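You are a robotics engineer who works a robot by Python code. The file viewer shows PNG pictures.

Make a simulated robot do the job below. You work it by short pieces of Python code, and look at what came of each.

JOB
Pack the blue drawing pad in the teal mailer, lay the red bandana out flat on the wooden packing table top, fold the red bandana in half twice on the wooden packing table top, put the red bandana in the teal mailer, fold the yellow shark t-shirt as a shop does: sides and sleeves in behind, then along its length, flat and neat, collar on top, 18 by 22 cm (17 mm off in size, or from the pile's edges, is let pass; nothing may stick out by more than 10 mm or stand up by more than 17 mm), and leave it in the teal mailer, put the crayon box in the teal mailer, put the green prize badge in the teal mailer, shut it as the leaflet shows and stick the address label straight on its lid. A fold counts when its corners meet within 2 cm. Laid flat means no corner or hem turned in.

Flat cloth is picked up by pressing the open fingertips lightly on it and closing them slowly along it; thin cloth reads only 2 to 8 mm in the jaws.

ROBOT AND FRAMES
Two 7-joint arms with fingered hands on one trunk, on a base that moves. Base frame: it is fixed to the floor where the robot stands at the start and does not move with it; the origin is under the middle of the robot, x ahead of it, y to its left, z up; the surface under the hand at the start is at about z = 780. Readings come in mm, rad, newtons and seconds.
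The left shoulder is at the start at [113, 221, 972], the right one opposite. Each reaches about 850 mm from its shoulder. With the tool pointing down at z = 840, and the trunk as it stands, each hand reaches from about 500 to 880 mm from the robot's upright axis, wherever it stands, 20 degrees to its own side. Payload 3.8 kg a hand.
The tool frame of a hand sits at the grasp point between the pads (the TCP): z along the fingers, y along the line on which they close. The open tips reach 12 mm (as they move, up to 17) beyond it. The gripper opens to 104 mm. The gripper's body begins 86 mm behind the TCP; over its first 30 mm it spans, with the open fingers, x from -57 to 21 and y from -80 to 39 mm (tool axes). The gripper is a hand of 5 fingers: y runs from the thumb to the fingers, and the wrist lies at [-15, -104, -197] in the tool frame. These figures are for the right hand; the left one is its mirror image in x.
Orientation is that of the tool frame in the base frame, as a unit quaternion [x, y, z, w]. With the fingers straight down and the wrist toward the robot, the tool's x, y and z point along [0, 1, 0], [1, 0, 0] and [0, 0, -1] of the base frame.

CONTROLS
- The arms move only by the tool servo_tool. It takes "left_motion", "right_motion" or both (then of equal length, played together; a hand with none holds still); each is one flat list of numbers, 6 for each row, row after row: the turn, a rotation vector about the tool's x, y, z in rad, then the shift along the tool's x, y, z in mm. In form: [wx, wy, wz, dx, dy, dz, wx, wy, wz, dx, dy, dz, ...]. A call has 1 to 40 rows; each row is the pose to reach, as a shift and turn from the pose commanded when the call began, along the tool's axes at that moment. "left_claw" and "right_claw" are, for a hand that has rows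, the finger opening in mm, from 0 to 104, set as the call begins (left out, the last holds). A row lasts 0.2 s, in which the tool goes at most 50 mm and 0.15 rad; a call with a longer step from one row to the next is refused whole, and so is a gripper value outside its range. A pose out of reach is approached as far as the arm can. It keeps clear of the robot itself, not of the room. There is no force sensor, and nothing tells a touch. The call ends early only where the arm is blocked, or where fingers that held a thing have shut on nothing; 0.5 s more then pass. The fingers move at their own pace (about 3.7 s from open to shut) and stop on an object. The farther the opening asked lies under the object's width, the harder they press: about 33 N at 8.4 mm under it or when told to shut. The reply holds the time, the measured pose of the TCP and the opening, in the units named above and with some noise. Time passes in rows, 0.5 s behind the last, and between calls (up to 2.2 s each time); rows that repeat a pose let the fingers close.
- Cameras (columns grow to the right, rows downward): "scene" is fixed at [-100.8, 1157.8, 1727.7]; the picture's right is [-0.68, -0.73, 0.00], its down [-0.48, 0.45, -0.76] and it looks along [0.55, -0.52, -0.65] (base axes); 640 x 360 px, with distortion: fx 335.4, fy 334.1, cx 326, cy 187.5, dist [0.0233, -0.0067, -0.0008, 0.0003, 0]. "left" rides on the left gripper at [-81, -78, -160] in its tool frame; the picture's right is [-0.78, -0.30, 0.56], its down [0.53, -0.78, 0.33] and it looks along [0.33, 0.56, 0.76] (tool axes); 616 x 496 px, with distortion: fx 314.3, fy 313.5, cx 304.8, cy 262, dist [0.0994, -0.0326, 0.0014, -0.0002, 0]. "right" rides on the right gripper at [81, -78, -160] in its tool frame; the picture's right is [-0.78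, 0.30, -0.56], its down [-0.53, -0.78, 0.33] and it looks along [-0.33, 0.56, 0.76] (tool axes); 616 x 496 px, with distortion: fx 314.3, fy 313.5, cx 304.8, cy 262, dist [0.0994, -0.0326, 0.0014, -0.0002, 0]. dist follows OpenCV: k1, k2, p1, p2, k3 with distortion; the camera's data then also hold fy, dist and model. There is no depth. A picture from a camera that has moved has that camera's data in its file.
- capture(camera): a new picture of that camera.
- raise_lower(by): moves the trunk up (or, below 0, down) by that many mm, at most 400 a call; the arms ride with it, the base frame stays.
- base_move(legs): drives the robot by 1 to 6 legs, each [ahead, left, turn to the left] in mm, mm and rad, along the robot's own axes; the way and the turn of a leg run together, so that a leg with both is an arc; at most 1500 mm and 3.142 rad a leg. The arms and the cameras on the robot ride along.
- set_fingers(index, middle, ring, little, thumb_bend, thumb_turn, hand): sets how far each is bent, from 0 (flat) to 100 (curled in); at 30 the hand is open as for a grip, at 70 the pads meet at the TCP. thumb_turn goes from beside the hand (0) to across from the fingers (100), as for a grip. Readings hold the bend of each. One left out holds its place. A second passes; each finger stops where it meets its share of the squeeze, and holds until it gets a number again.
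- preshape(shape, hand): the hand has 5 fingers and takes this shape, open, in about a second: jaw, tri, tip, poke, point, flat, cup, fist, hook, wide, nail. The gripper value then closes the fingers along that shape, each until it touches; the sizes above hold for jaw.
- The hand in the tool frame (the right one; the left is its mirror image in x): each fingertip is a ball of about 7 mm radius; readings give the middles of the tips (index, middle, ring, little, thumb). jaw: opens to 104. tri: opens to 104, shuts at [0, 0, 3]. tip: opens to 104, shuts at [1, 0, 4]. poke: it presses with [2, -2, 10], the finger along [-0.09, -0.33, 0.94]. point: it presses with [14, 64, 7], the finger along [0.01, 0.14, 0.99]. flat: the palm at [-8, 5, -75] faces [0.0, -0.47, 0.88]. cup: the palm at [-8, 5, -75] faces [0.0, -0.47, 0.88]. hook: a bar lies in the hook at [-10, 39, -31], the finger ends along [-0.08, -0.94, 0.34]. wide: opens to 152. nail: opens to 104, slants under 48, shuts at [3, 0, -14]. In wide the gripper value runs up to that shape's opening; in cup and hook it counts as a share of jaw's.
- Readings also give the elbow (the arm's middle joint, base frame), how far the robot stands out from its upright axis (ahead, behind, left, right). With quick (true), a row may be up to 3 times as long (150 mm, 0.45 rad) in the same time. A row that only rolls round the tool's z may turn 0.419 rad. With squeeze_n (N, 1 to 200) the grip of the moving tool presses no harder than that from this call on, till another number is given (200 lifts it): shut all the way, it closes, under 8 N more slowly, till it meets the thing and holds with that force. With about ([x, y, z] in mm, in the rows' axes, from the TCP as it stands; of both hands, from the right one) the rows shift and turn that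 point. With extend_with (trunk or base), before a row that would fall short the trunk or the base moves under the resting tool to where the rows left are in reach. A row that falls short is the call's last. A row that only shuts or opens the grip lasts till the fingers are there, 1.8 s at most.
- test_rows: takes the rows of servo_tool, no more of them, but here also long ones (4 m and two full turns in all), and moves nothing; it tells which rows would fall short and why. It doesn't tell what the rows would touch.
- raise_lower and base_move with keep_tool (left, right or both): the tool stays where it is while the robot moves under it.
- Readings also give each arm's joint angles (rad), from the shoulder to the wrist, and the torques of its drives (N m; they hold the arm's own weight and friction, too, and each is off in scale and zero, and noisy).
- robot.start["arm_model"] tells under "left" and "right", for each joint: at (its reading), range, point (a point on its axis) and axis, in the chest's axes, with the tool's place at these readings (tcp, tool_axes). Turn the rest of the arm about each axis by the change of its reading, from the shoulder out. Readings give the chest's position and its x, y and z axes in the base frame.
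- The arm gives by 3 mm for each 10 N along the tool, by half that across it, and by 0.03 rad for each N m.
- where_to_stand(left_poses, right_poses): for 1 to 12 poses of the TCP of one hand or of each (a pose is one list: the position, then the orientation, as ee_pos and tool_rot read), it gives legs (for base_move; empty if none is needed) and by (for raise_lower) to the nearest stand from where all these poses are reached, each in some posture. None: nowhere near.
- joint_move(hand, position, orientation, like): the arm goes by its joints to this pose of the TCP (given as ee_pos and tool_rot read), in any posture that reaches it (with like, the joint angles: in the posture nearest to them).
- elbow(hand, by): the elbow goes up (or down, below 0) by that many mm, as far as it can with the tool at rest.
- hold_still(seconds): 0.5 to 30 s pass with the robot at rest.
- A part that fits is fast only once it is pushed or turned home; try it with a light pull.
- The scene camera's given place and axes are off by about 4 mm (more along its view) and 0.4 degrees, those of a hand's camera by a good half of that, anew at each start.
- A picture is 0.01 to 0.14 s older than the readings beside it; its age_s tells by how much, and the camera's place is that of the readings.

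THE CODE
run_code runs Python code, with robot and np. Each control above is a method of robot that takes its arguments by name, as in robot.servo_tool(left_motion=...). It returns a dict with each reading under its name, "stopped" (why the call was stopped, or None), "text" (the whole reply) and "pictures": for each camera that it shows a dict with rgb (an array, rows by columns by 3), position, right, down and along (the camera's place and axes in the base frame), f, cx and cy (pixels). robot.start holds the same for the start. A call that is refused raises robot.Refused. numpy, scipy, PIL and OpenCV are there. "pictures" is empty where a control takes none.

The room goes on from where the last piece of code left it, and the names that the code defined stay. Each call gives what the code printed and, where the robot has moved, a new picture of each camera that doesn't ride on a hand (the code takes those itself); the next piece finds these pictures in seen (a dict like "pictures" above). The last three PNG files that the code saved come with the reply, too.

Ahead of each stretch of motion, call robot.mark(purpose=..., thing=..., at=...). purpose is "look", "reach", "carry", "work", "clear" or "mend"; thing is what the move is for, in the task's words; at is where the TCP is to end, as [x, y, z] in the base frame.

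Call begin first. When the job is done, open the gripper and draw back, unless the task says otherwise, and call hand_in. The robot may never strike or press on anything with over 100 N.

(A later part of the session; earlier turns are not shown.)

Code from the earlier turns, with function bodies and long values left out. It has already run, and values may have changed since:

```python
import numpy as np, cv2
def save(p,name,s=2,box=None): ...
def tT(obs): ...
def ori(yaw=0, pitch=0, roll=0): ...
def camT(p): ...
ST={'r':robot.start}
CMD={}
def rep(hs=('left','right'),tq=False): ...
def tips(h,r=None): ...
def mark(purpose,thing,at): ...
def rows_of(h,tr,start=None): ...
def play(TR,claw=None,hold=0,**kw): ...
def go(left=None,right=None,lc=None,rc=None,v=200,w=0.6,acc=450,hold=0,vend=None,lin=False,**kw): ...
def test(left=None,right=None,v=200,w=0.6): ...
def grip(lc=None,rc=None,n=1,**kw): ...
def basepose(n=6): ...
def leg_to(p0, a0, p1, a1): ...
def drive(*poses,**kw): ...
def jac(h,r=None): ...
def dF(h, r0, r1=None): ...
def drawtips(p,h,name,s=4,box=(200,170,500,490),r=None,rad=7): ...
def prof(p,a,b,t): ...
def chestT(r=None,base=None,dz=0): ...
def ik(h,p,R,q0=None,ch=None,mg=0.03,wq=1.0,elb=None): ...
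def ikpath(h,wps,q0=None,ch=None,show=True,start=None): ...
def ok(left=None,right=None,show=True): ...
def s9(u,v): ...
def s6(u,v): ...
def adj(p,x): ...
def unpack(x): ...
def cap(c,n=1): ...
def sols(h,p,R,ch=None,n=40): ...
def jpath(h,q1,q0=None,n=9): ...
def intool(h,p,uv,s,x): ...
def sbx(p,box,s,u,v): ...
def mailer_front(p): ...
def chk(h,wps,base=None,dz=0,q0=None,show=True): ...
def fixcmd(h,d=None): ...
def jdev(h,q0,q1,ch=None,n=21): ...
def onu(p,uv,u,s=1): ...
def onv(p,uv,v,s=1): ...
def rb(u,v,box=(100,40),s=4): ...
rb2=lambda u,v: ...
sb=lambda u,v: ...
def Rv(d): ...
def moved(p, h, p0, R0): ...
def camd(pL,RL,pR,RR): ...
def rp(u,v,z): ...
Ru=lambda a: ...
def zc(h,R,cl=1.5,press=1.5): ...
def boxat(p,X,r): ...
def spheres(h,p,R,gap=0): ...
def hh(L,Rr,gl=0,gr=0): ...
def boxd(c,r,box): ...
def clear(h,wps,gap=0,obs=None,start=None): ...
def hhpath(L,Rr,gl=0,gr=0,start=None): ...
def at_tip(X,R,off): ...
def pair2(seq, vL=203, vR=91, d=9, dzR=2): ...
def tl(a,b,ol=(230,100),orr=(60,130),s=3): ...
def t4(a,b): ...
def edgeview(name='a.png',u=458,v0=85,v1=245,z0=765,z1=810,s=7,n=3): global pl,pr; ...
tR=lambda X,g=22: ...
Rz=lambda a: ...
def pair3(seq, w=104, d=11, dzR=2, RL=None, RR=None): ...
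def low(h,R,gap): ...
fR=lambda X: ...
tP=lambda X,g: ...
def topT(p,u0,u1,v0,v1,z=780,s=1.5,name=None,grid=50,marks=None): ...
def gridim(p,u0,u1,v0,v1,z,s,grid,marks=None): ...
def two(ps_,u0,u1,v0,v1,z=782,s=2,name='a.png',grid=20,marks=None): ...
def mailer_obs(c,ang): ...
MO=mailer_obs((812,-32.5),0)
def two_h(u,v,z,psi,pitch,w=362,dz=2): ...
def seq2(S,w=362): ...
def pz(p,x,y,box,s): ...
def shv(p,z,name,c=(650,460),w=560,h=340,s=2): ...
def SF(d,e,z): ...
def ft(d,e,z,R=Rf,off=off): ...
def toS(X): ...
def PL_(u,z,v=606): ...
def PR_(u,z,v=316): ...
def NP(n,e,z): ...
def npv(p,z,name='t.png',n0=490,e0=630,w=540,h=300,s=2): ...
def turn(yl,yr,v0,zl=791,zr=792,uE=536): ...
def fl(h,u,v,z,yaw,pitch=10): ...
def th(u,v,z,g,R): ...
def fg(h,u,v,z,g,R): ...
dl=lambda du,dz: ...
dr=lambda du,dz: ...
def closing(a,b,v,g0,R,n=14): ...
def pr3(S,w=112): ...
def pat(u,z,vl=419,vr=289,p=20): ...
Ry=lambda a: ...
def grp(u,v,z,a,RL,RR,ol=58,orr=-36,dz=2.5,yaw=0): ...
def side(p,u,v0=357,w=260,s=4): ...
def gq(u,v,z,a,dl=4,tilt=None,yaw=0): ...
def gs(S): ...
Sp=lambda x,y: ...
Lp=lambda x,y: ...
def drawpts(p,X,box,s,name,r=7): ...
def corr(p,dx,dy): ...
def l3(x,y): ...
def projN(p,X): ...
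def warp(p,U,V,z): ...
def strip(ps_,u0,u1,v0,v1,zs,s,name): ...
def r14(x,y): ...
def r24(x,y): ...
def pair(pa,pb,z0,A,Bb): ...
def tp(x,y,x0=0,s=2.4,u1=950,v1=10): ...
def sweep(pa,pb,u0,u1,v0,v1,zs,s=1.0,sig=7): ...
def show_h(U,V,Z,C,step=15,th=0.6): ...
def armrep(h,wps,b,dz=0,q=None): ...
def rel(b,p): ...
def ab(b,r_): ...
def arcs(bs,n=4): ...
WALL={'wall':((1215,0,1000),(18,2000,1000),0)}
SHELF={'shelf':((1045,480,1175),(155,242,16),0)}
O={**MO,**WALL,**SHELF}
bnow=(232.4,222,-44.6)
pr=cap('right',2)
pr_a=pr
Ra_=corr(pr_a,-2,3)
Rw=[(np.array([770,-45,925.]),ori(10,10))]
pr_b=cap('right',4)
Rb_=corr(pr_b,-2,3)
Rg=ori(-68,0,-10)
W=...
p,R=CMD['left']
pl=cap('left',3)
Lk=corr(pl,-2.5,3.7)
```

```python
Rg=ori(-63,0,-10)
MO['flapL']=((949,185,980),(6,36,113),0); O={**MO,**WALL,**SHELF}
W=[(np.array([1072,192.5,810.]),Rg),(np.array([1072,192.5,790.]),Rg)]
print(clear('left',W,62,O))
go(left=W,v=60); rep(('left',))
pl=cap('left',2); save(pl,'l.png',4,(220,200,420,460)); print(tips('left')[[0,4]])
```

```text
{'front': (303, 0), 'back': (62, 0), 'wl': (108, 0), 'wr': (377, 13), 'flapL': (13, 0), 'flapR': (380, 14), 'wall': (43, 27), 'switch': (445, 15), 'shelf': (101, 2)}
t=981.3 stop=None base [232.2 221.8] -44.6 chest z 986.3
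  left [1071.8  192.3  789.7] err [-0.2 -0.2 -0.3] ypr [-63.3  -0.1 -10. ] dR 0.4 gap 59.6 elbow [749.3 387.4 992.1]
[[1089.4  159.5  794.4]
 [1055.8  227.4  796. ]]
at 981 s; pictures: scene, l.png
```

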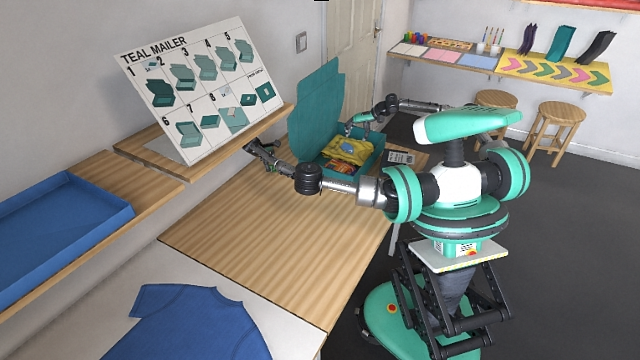

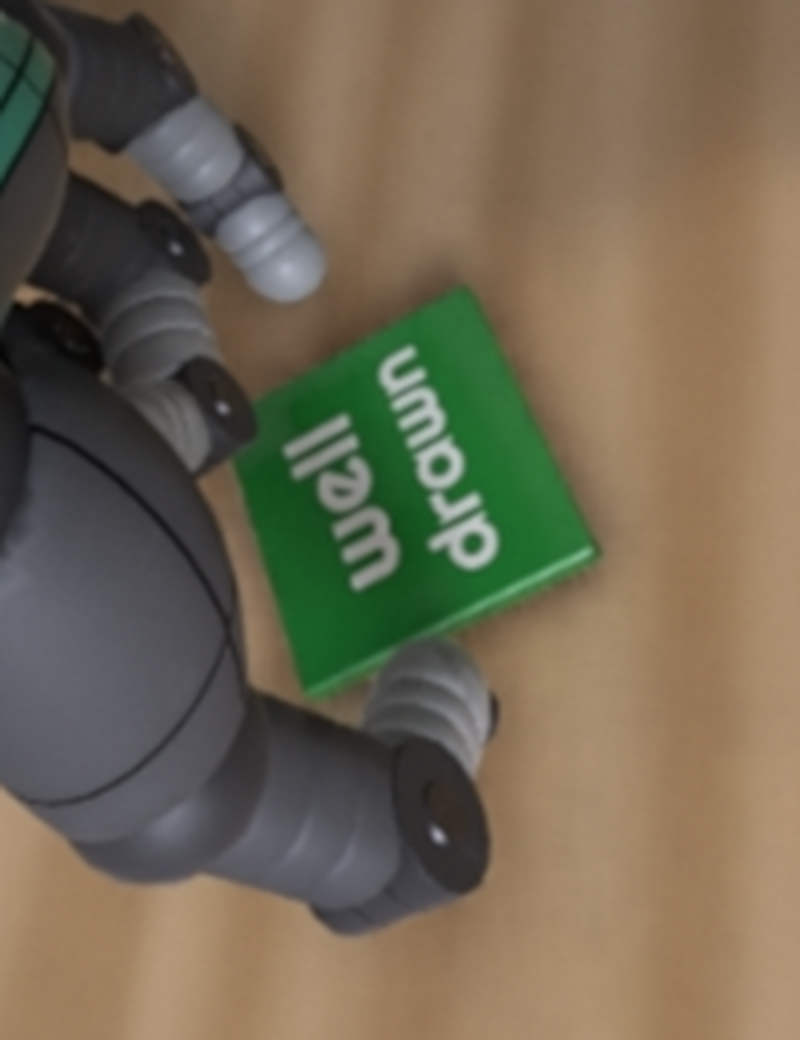

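```python
go(left=[(np.array([1072.5,190.5,786.]),Rg),(np.array([1072.5,190.5,778.5]),Rg)],v=30); rep(('left',))
pl=cap('left',2); save(pl,'l.png',4,(220,200,420,460)); print(tips('left')[[0,4]])
```

```text
t=982.2 stop=None base [232.2 221.8] -44.6 chest z 986.4
  left [1073.1  190.7  780.6] err [0.6 0.2 2.1] ypr [-63.2  -0.1  -9.9] dR 0.3 gap 59.6 elbow [750.3 384.2 988.1]
[[1090.7  157.9  785.4]
 [1057.   225.7  786.9]]
at 982 s; pictures: scene, l.png
```

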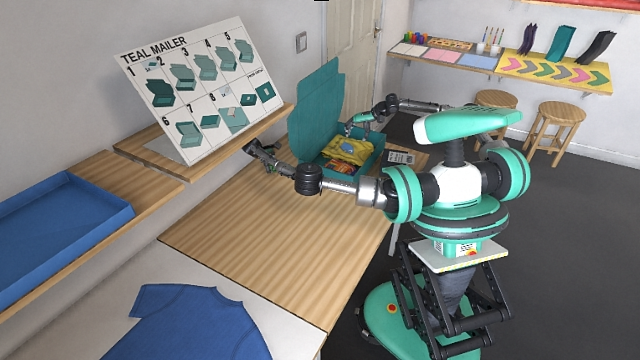

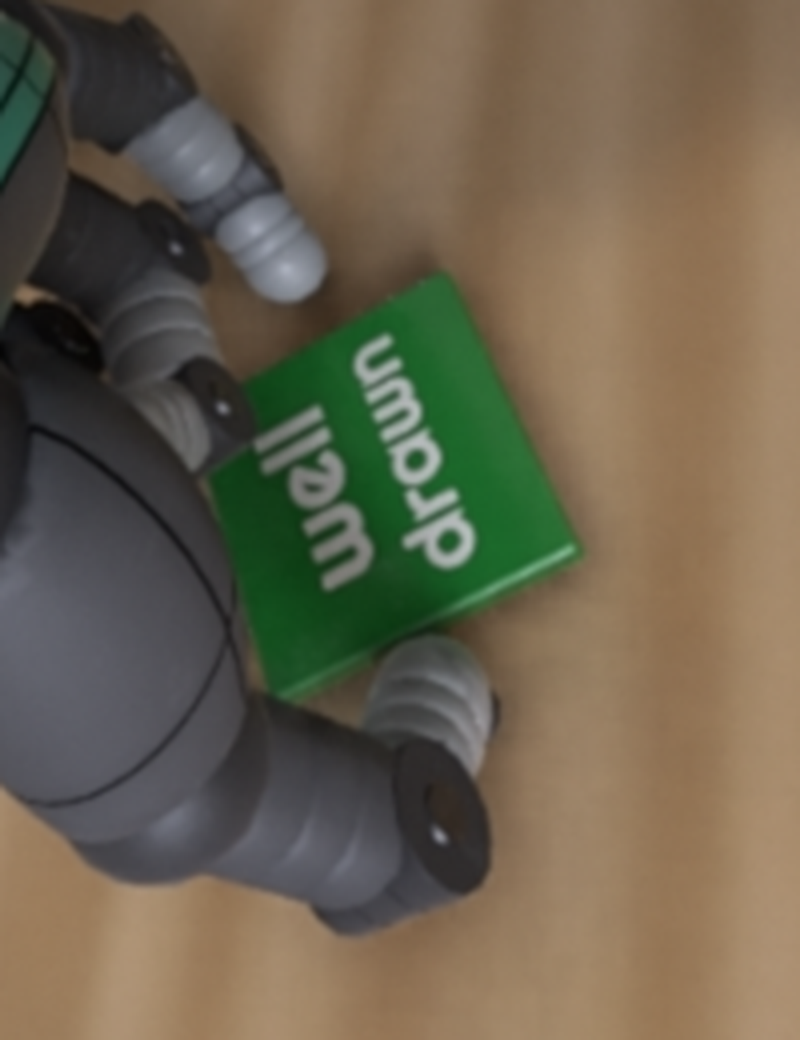

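```python
go(left=[(np.array([1072.5,190.5,776.5]),Rg)],lc=0,v=10,hold=5,squeeze_n=5); rep(('left',)); print(tips('left')[[0,4]])
pl=cap('left',1); save(pl,'l0.png',4,(220,200,420,460))
```

```text
t=984.1 stop=None base [232.2 221.8] -44.6 chest z 986.2
  left [1072.5  190.8  776.2] err [-0.   0.3 -0.3] ypr [-63.2  -0.1 -10. ] dR 0.3 gap 16.0 elbow [750.  386.2 987.1]
[[1077.   179.3  789.6]
 [1064.5  207.1  791.2]]
at 984 s; pictures: scene, l0.png
```

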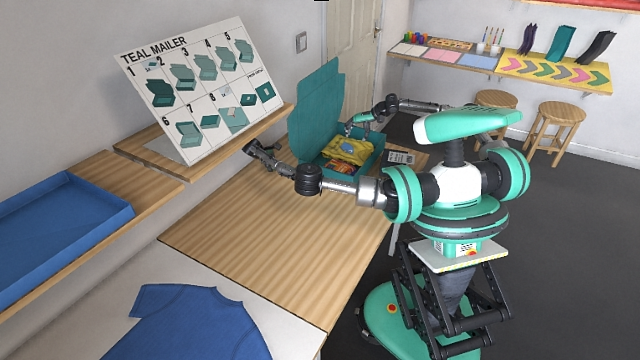

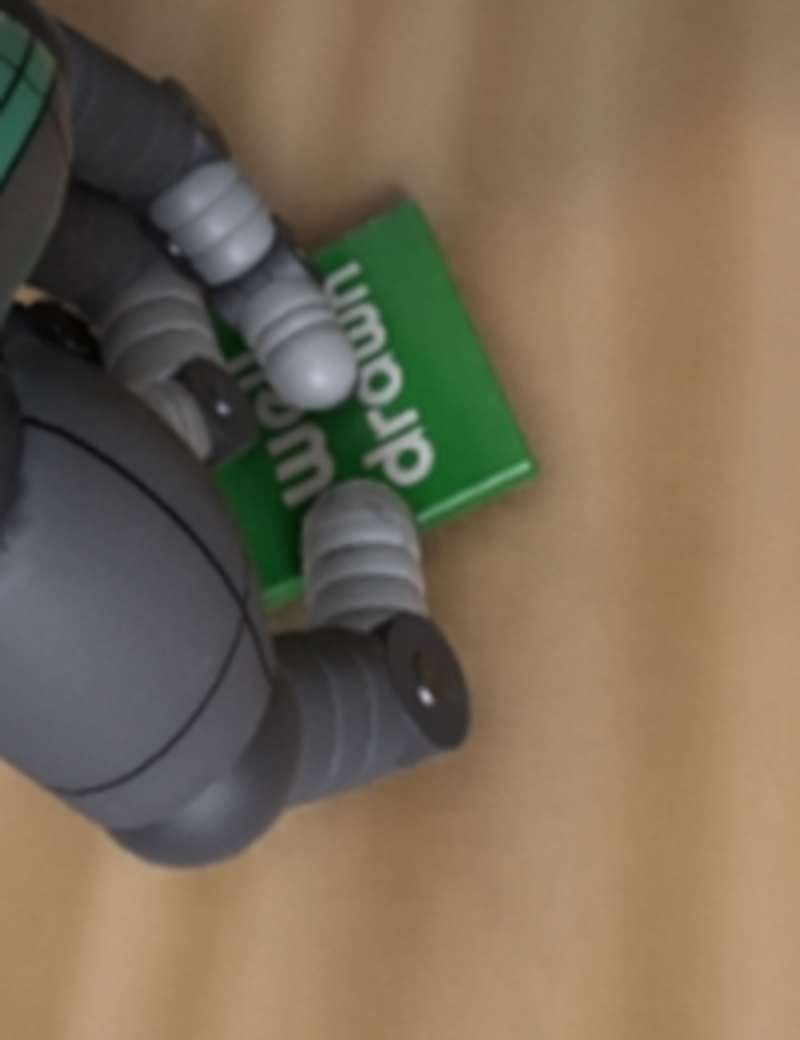

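```python
mark('mend','green prize badge',(1077,181,778))
go(left=[(np.array([1075,185,792.]),Rg)],v=40)
go(left=[(np.array([1077,181,792.]),Rg)],lc=60,v=20,hold=6,squeeze_n=8); rep(('left',))
p,R=CMD['left']; print(np.round((tips('left')-p)@R,1)[[0,4]])
pl=cap('left',2); Lk=corr(pl,-2.5,3.7); save(pl,'l.png',4,(220,200,420,460)); two([Lk],1030,1130,130,230,784,5,'a.png',10)
```

```text
t=987.3 stop=None base [232.2 221.8] -44.6 chest z 985.6
  left [1076.9  181.4  791.9] err [-0.1  0.4 -0.1] ypr [-63.2  -0.1 -10. ] dR 0.3 gap 60.2 elbow [753.1 372.7 994.9]
[[ -0.5  36.   -5.1]
 [  0.  -38.3  -6.1]]
at 987 s; pictures: scene, l.png, a.png
```

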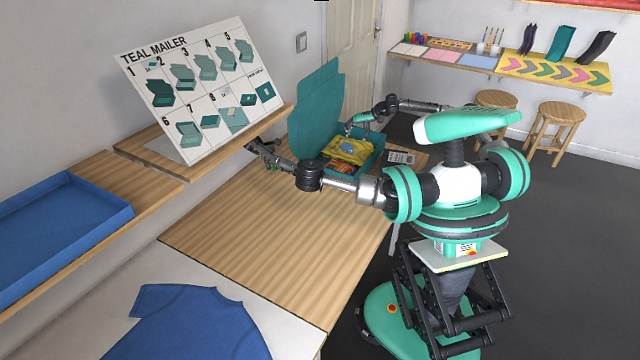

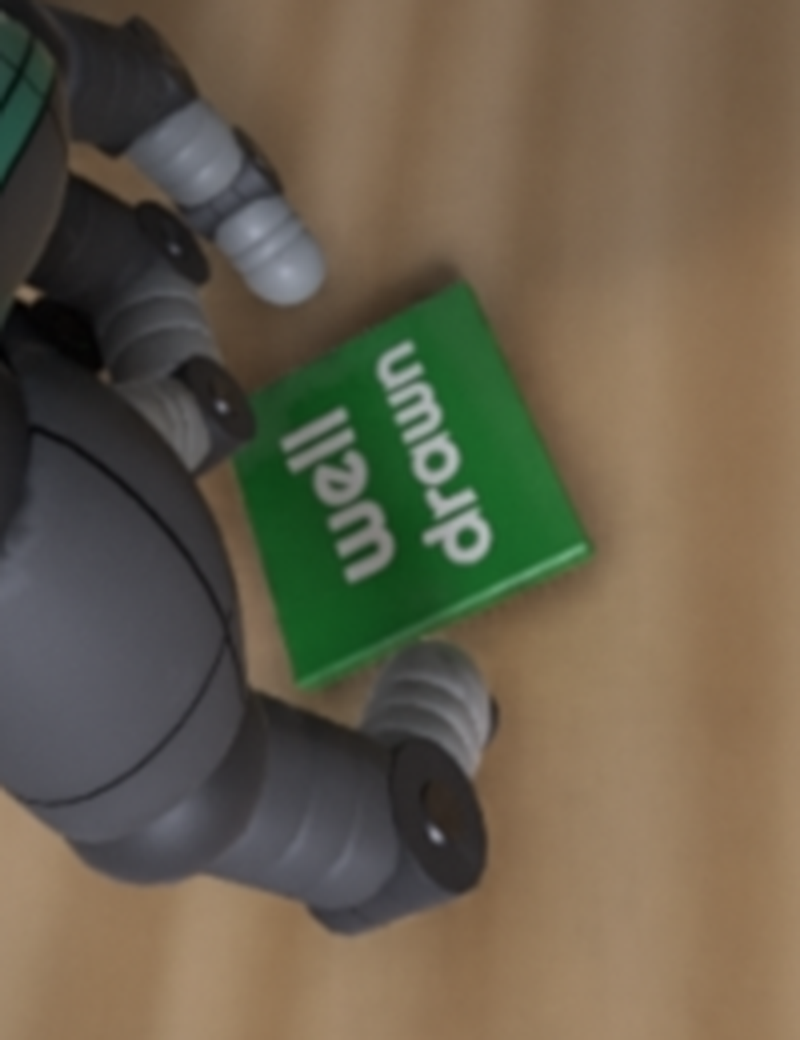

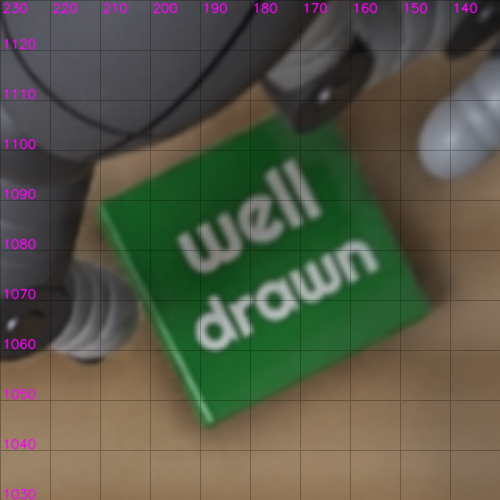

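```python
Rg=ori(-63,1,-10)
P=lambda z: [(np.array([1077,179.3,z]),Rg)]
go(left=P(778.5),v=30); rep(('left',))
go(left=P(775.5),lc=56,v=12); rep(('left',)); print(tips('left')[[0,4]])
go(left=P(772.5),lc=52,v=12); rep(('left',)); print(tips('left')[[0,4]])
pl=cap('left',1); save(pl,'l.png',4,(220,200,420,460))
```

```text
t=988.4 stop=None base [232.2 221.8] -44.6 chest z 985.9
  left [1076.6  180.1  781.4] err [-0.4  0.8  2.9] ypr [-62.9   1.  -10. ] dR 0.1 gap 60.1 elbow [752.2 377.  989.9]
t=989.3 stop=None base [232.3 221.8] -44.6 chest z 985.6
  left [1076.6  178.8  777.2] err [-0.4 -0.5  1.7] ypr [-62.9   1.  -10. ] dR 0.1 gap 55.2 elbow [752.8 378.2 989. ]
[[1094.1  148.2  785.8]
 [1061.9  211.7  786.6]]
t=990.2 stop=None base [232.3 221.8] -44.6 chest z 985.7
  left [1077.   179.4  773.7] err [0.  0.1 1.2] ypr [-62.9   1.  -10. ] dR 0.1 gap 51.0 elbow [752.2 377.  987.1]
[[1092.8  150.4  785.5]
 [1063.3  209.3  786.3]]
at 990 s; pictures: scene, l.png
```

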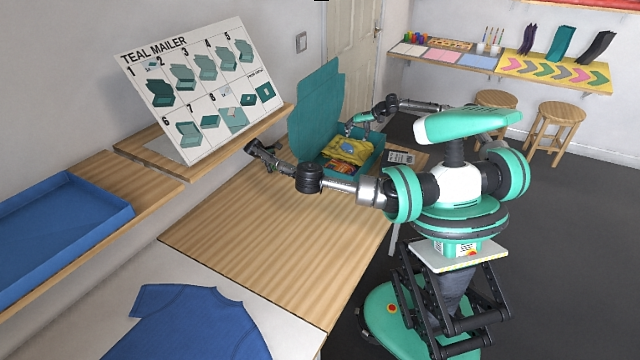

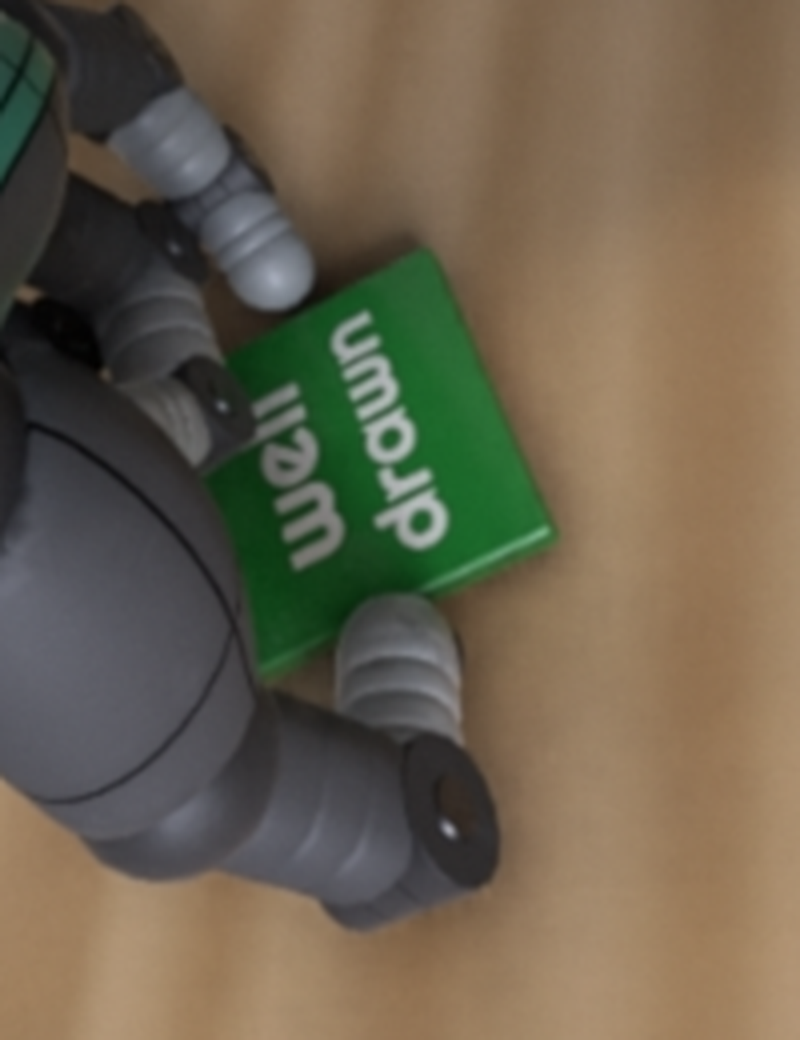

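```python
go(left=P(769.5),lc=0,v=15,hold=3,squeeze_n=5); rep(('left',)); print(tips('left')[[0,4]])
pl=cap('left',1); save(pl,'l.png',4,(220,200,420,460))
```

```text
t=991.6 stop=None base [232.2 221.8] -44.6 chest z 985.7
  left [1076.8  179.2  771.1] err [-0.2 -0.1  1.6] ypr [-63.    1.2  -9.9] dR 0.3 gap 44.5 elbow [752.4 377.9 986.1]
[[1091.4  153.7  785.2]
 [1064.3  205.9  784.9]]
at 992 s; pictures: scene, l.png
```

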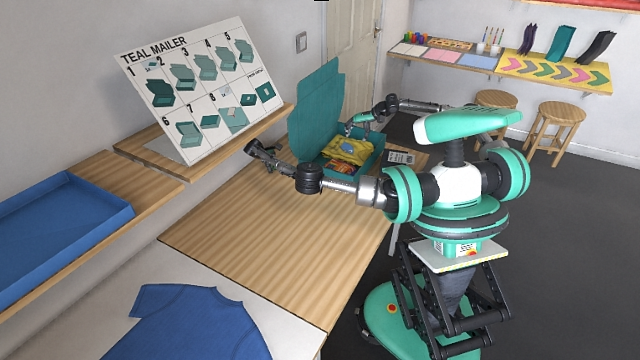

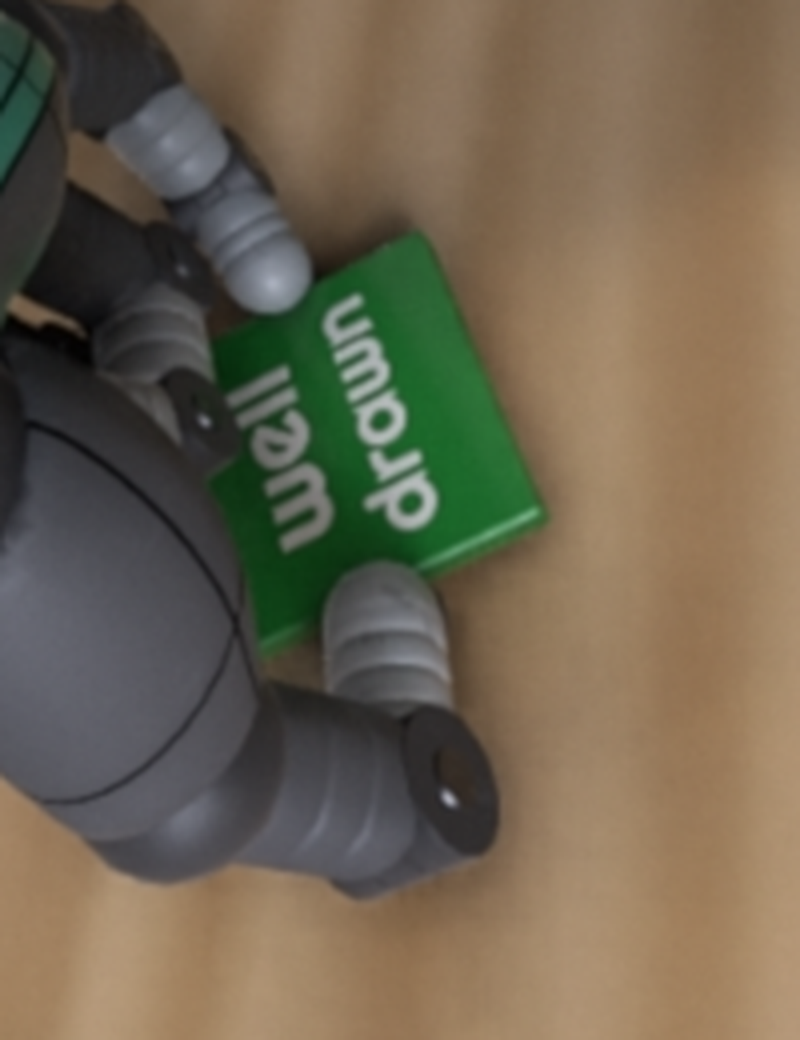

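```python
mark('carry','green prize badge',(808,63,812))
go(left=P(795),v=35); rep(('left',))
pl=cap('left',1); save(pl,'l.png',4,(220,200,420,460))
```

```text
t=993.0 stop=None base [232.2 221.8] -44.6 chest z 985.6
  left [1076.5  180.   795.3] err [-0.5  0.7  0.3] ypr [-63.    1.1 -10. ] dR 0.1 gap 44.5 elbow [750.9 379.7 993.9]
at 993 s; pictures: scene, l.png
```

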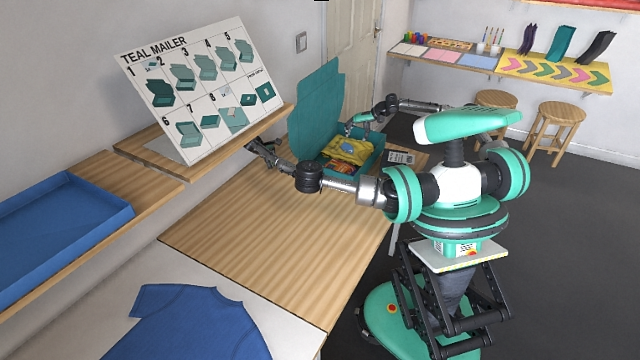

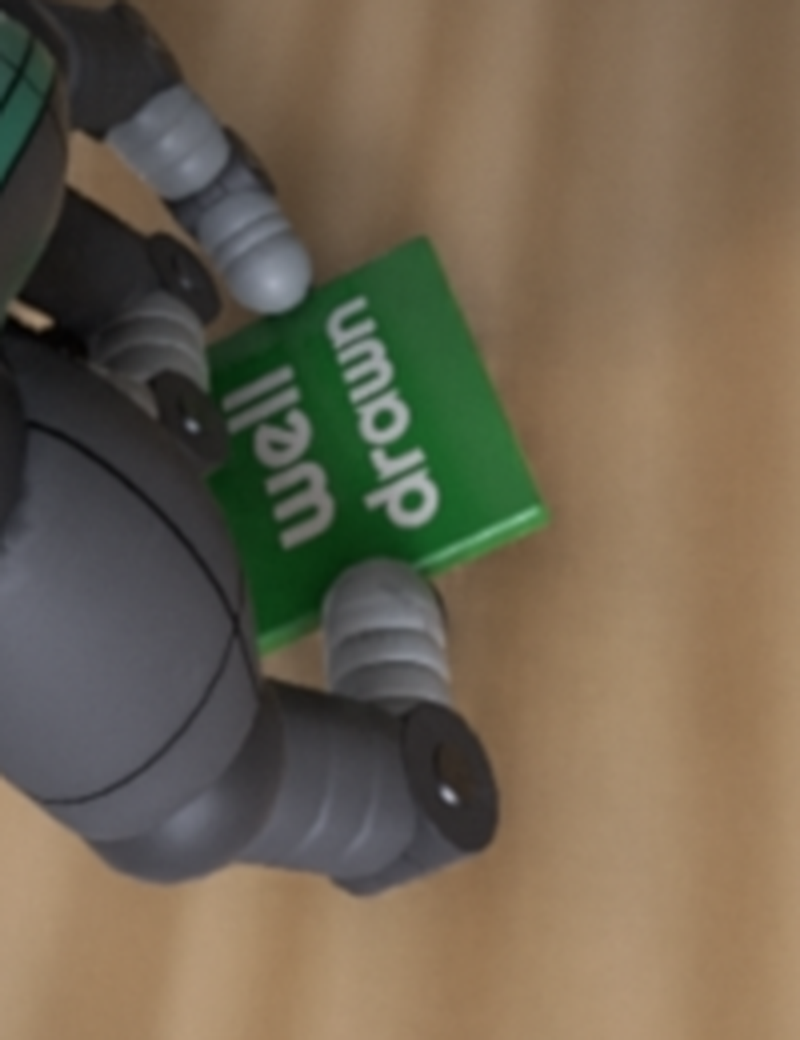

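```python
for nm,a,b in [('farL',(407,522),(305,405)),('farR',(533,592),(418,505)),('nearL',(273,728),(88,525)),('nearR',(445,803),(250,655))]: print(nm,tT([(Ra_,a,2),(Rb_,b,2)]))
Lw=[(np.array([1062,235,800.]),Rg),(np.array([990,290,815.]),ori(-62,1,-10)),(np.array([890,270,870.]),ori(-62,1,-10)),(np.array([835,170,900.]),ori(-62,1,-10)),(np.array([808,75,885.]),ori(-62,1,-10)),(np.array([805,66,835.]),ori(-62,1,-10))]
r0=CMD['right'][0]
Rw=[(r0+(np.array([690,-190,960.])-r0)*s,ori(10-5*s,10+15*s)) for s in (0.15,0.4,0.7,0.9,0.97,1)]
print(clear('left',Lw,45,O)); print(hhpath(Lw,Rw,45,60)); armrep('left',Lw,bnow); ok(left=Lw,right=Rw)
```

```text
farL (array([860.6,  92.7, 808.1]), [1.3, 1.3])
farR (array([859.5,  24. , 807.3]), [0.3, 0.3])
nearL (array([760.5,  98.9, 807.6]), [0.5, 0.5])
nearR (array([756.6,  29.7, 806.7]), [0.9, 0.9])
{'front': (92, 11), 'back': (27, 26), 'wl': (18, 9), 'wr': (229, 14), 'flapL': (3, 26), 'flapR': (262, 14), 'wall': (42, 27), 'switch': (445, 27), 'shelf': (43, 2)}
(223.7, (14, 12))
(232.4, 222, -44.6) [(0, [735, 424, 991], 143, np.float64(0.85)), (0, [673, 511, 963], 180, np.float64(1.33)), (0, [621, 549, 942], 167, np.float64(1.81)), (0, [649, 531, 956], 128, np.float64(2.04)), (0, [693, 490, 980], 148, np.float64(2.1)), (0, [692, 492, 974], 153, np.float64(2.14))] [ 2.2  1.6 -1.7  2.1  1.6 -1.   0.3]
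at 993 s; pictures: scene
```

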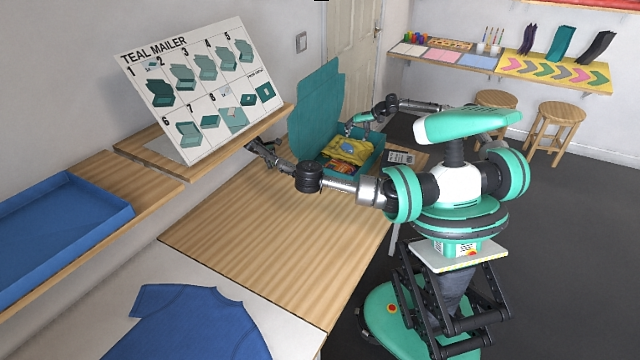

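```python
Rg2=ori(-62,1,-10)
Lw=[(np.array([1060,245,800.]),Rg),(np.array([985,310,815.]),Rg2),(np.array([870,295,865.]),Rg2),(np.array([815,180,900.]),Rg2),(np.array([804,78,888.]),Rg2),(np.array([805,65,830.]),Rg2)]
c=clear('left',Lw,45,O); print(c); ok(left=Lw,right=Rw)
if c['flapL'][0]>15:
    go(left=Lw,right=Rw,v=160,acc=350); rep()
    pl=cap('left',2); save(pl,'l.png',2); Lk=corr(pl,-2.5,3.7); two([Lk],740,900,0,140,812,4,'a.png',10)
```

```text
{'front': (91, 11), 'back': (51, 26), 'wl': (18, 9), 'wr': (228, 14), 'flapL': (16, 0), 'flapR': (262, 14), 'wall': (42, 27), 'switch': (447, 27), 'shelf': (57, 2)}
t=997.6 stop=None base [232.2 221.8] -44.6 chest z 984.7
  left [804.9  65.3 829.3] err [-0.1  0.3 -0.7] ypr [-62.1   1.2  -9.8] dR 0.3 gap 43.7 elbow [690.5 492.4 972. ]
  right [ 689.3 -189.9  960.3] err [-0.7  0.1  0.3] ypr [ 4.9 25.   0.2] dR 0.2 gap 59.6 elbow [ 206.6 -303.3 1007.9]
at 998 s; pictures: scene, l.png, a.png
```

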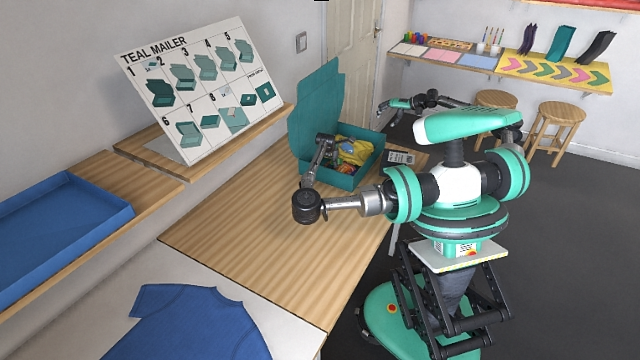

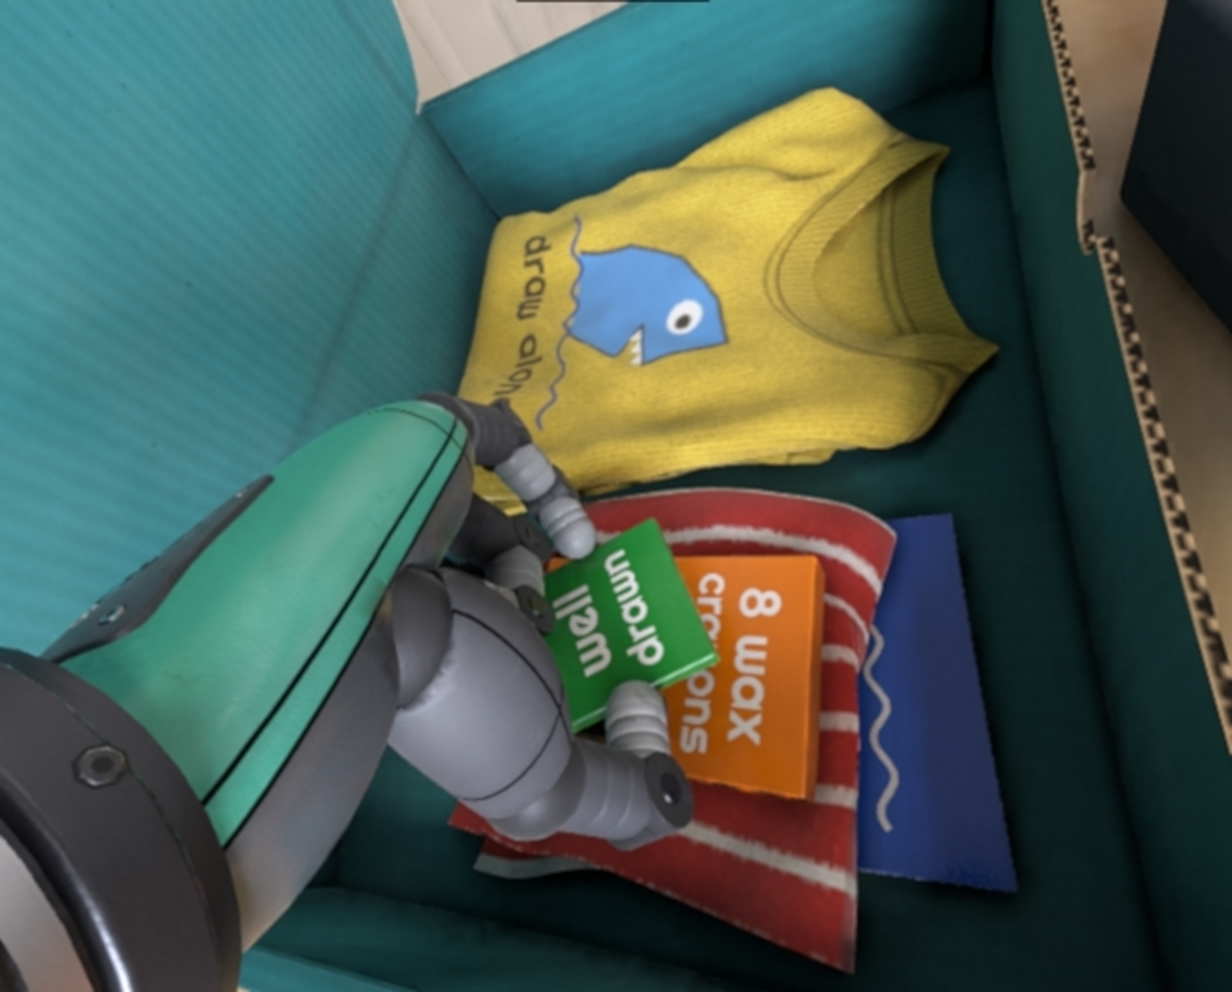

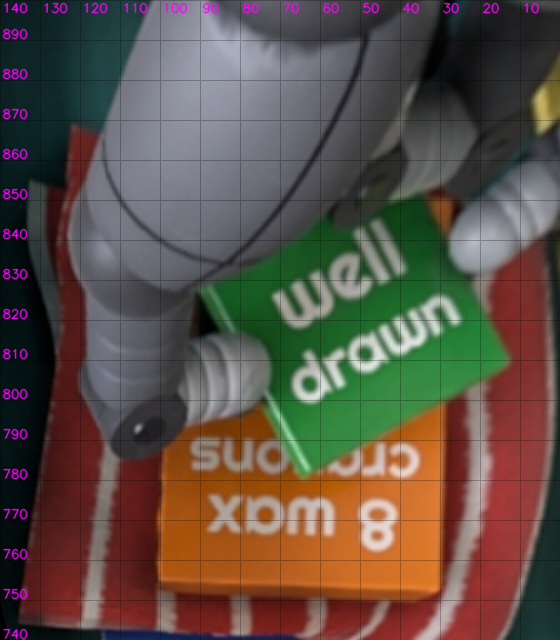

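```python
go(left=[(np.array([803,65,803.]),Rg2)],v=40); rep(('left',))
pl=cap('left',1); save(pl,'l.png',4,(220,200,460,460)); pr=cap('right',2); save(pr,'r.png',2)
```

```text
t=998.8 stop=None base [232.3 221.8] -44.6 chest z 984.8
  left [803.2  65.1 804.1] err [0.2 0.1 1.1] ypr [-62.1   1.4  -9.8] dR 0.4 gap 43.7 elbow [689.1 494.9 968.9]
at 999 s; pictures: scene, l.png, r.png
```

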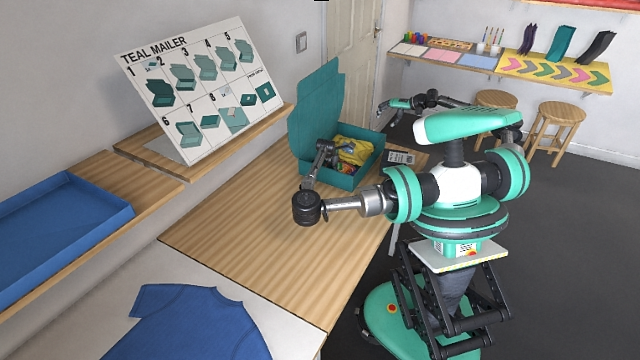

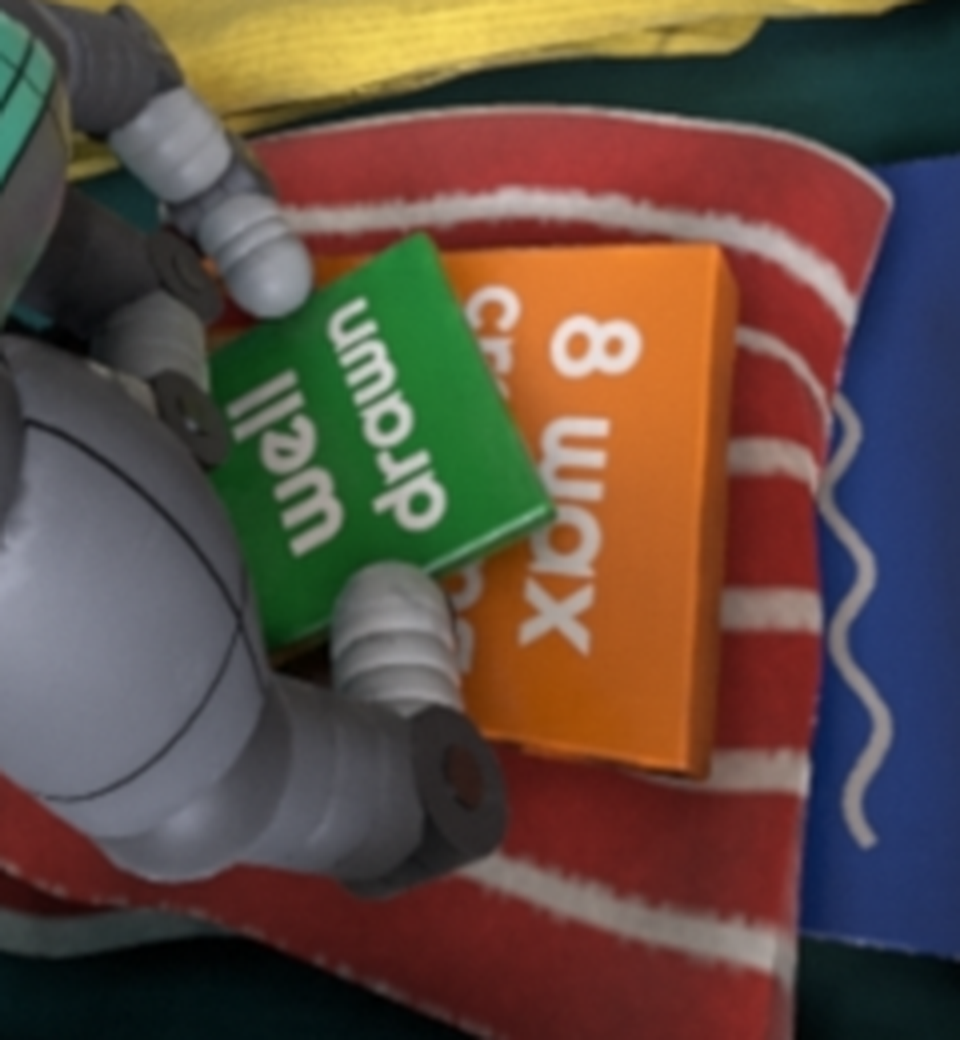

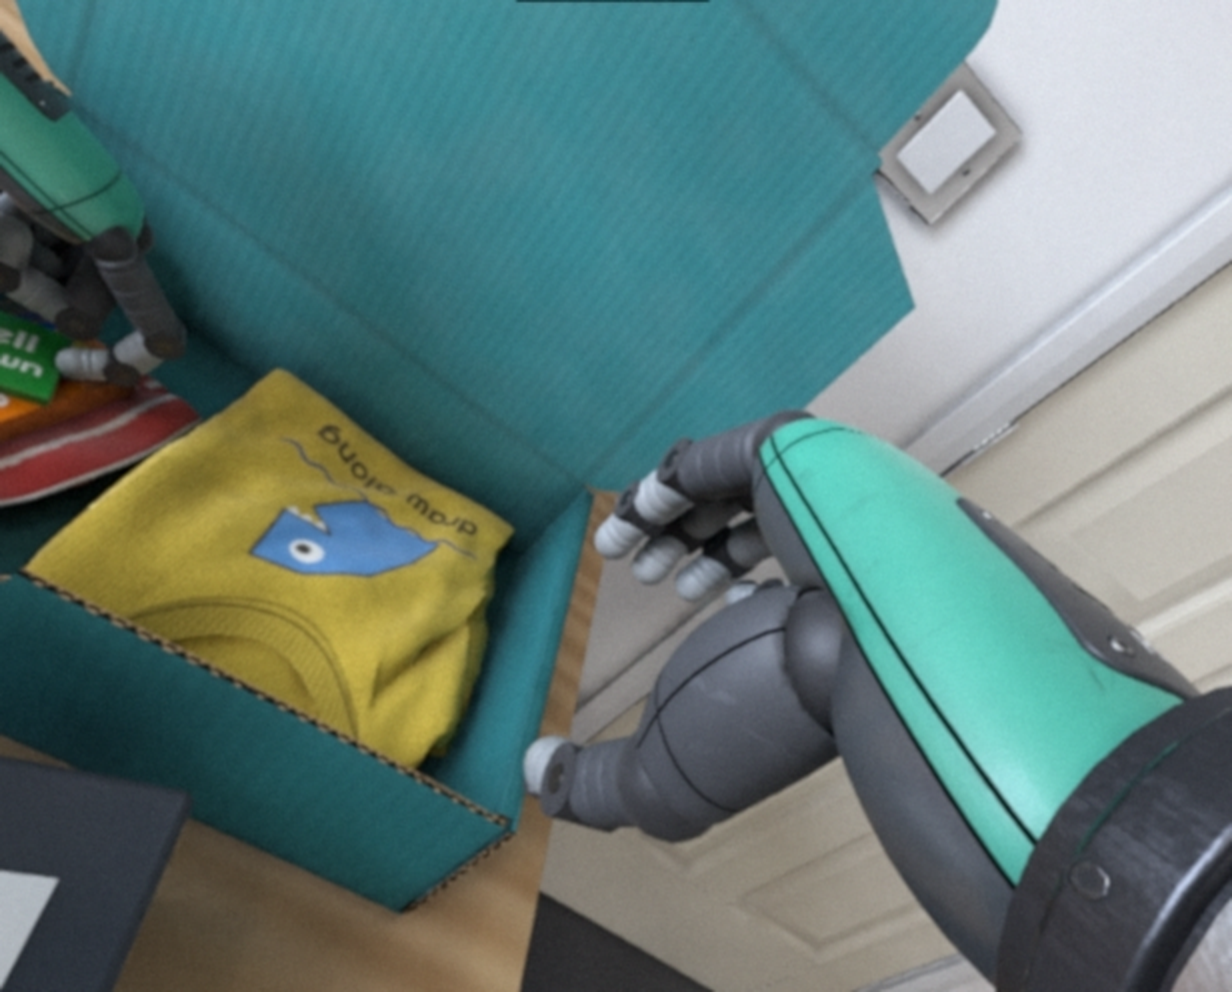

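```python
mark('clear','green prize badge',(825,85,950))
go(left=[(np.array([803,65,807.5]),Rg2)],lc=55,v=8,hold=1); rep(('left',))
W=[(np.array([803,65,850.]),Rg2),(np.array([825,85,950.]),ori(-62,14,-3))]
print(clear('left',W,55,O)); ok(left=W)
go(left=W,v=140); rep(('left',))
pl=cap('left',3); save(pl,'l.png',2); Lk=corr(pl,-2.5,3.7); two([Lk],700,920,-10,160,800,4,'a.png',10)
print(robot.start['arm_model']['right'])
```

```text
t=1000.0 stop=None base [232.2 221.8] -44.6 chest z 984.8
  left [803.   65.3 808.5] err [-0.   0.3  1. ] ypr [-62.1   1.2  -9.8] dR 0.3 gap 54.5 elbow [688.8 494.  970. ]
{'front': (87, 11), 'back': (53, 26), 'wl': (18, 11), 'wr': (225, 14), 'flapL': (70, 4), 'flapR': (260, 14), 'wall': (307, 26), 'switch': (437, 26), 'shelf': (78, 2)}
t=1002.4 stop=None base [232.2 221.8] -44.6 chest z 984.7
  left [824.4  85.6 949.6] err [-0.6  0.6 -0.4] ypr [-61.9  14.2  -3.1] dR 0.2 gap 54.7 elbow [675.6 508.6 973.1]
{'at': [2.68467, 0.17715, -1.39836, 1.40918, -1.50657, 1.77011, -1.88845], 'range': [[-1.15192, 2.96706], [-0.40143, 2.56563], [-2.56563, 2.56563], [0.03491, 2.51327], [-2.86234, 2.86234], [-2.00713, 2.00713], [-3.00197, 3.00197]], 'point': [[39.6, -152.2, 0.1], [39.6, -221.2, 0.1], [77.7, -236.7, 77.5], [164.1, -244.0, 265.0], [176.4, -156.3, 328.6], [175.0, 50.8, 411.3], [221.8, 50.9, 382.4]], 'axis': [[0.0001, -1.0, -0.0001], [0.8976, 0.0001, -0.4409], [0.434, -0.1763, 0.8835], [-0.8976, -0.1689, 0.4072], [-0.0066, 0.9287, 0.3708], [-0.4975, 0.3186, -0.8068], [0.8516, 0.0021, -0.5243]], 'slides': [False, False, False, False, False, False, False], 'tcp': [344.1, 66.5, 265.8], 'tool_axes': [[0.0017, 1.0, 0.0067], [0.9312, -0.004, 0.3645], [0.3646, 0.0056, -0.9312]]}
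at 1002 s; pictures: scene, l.png, a.png
```

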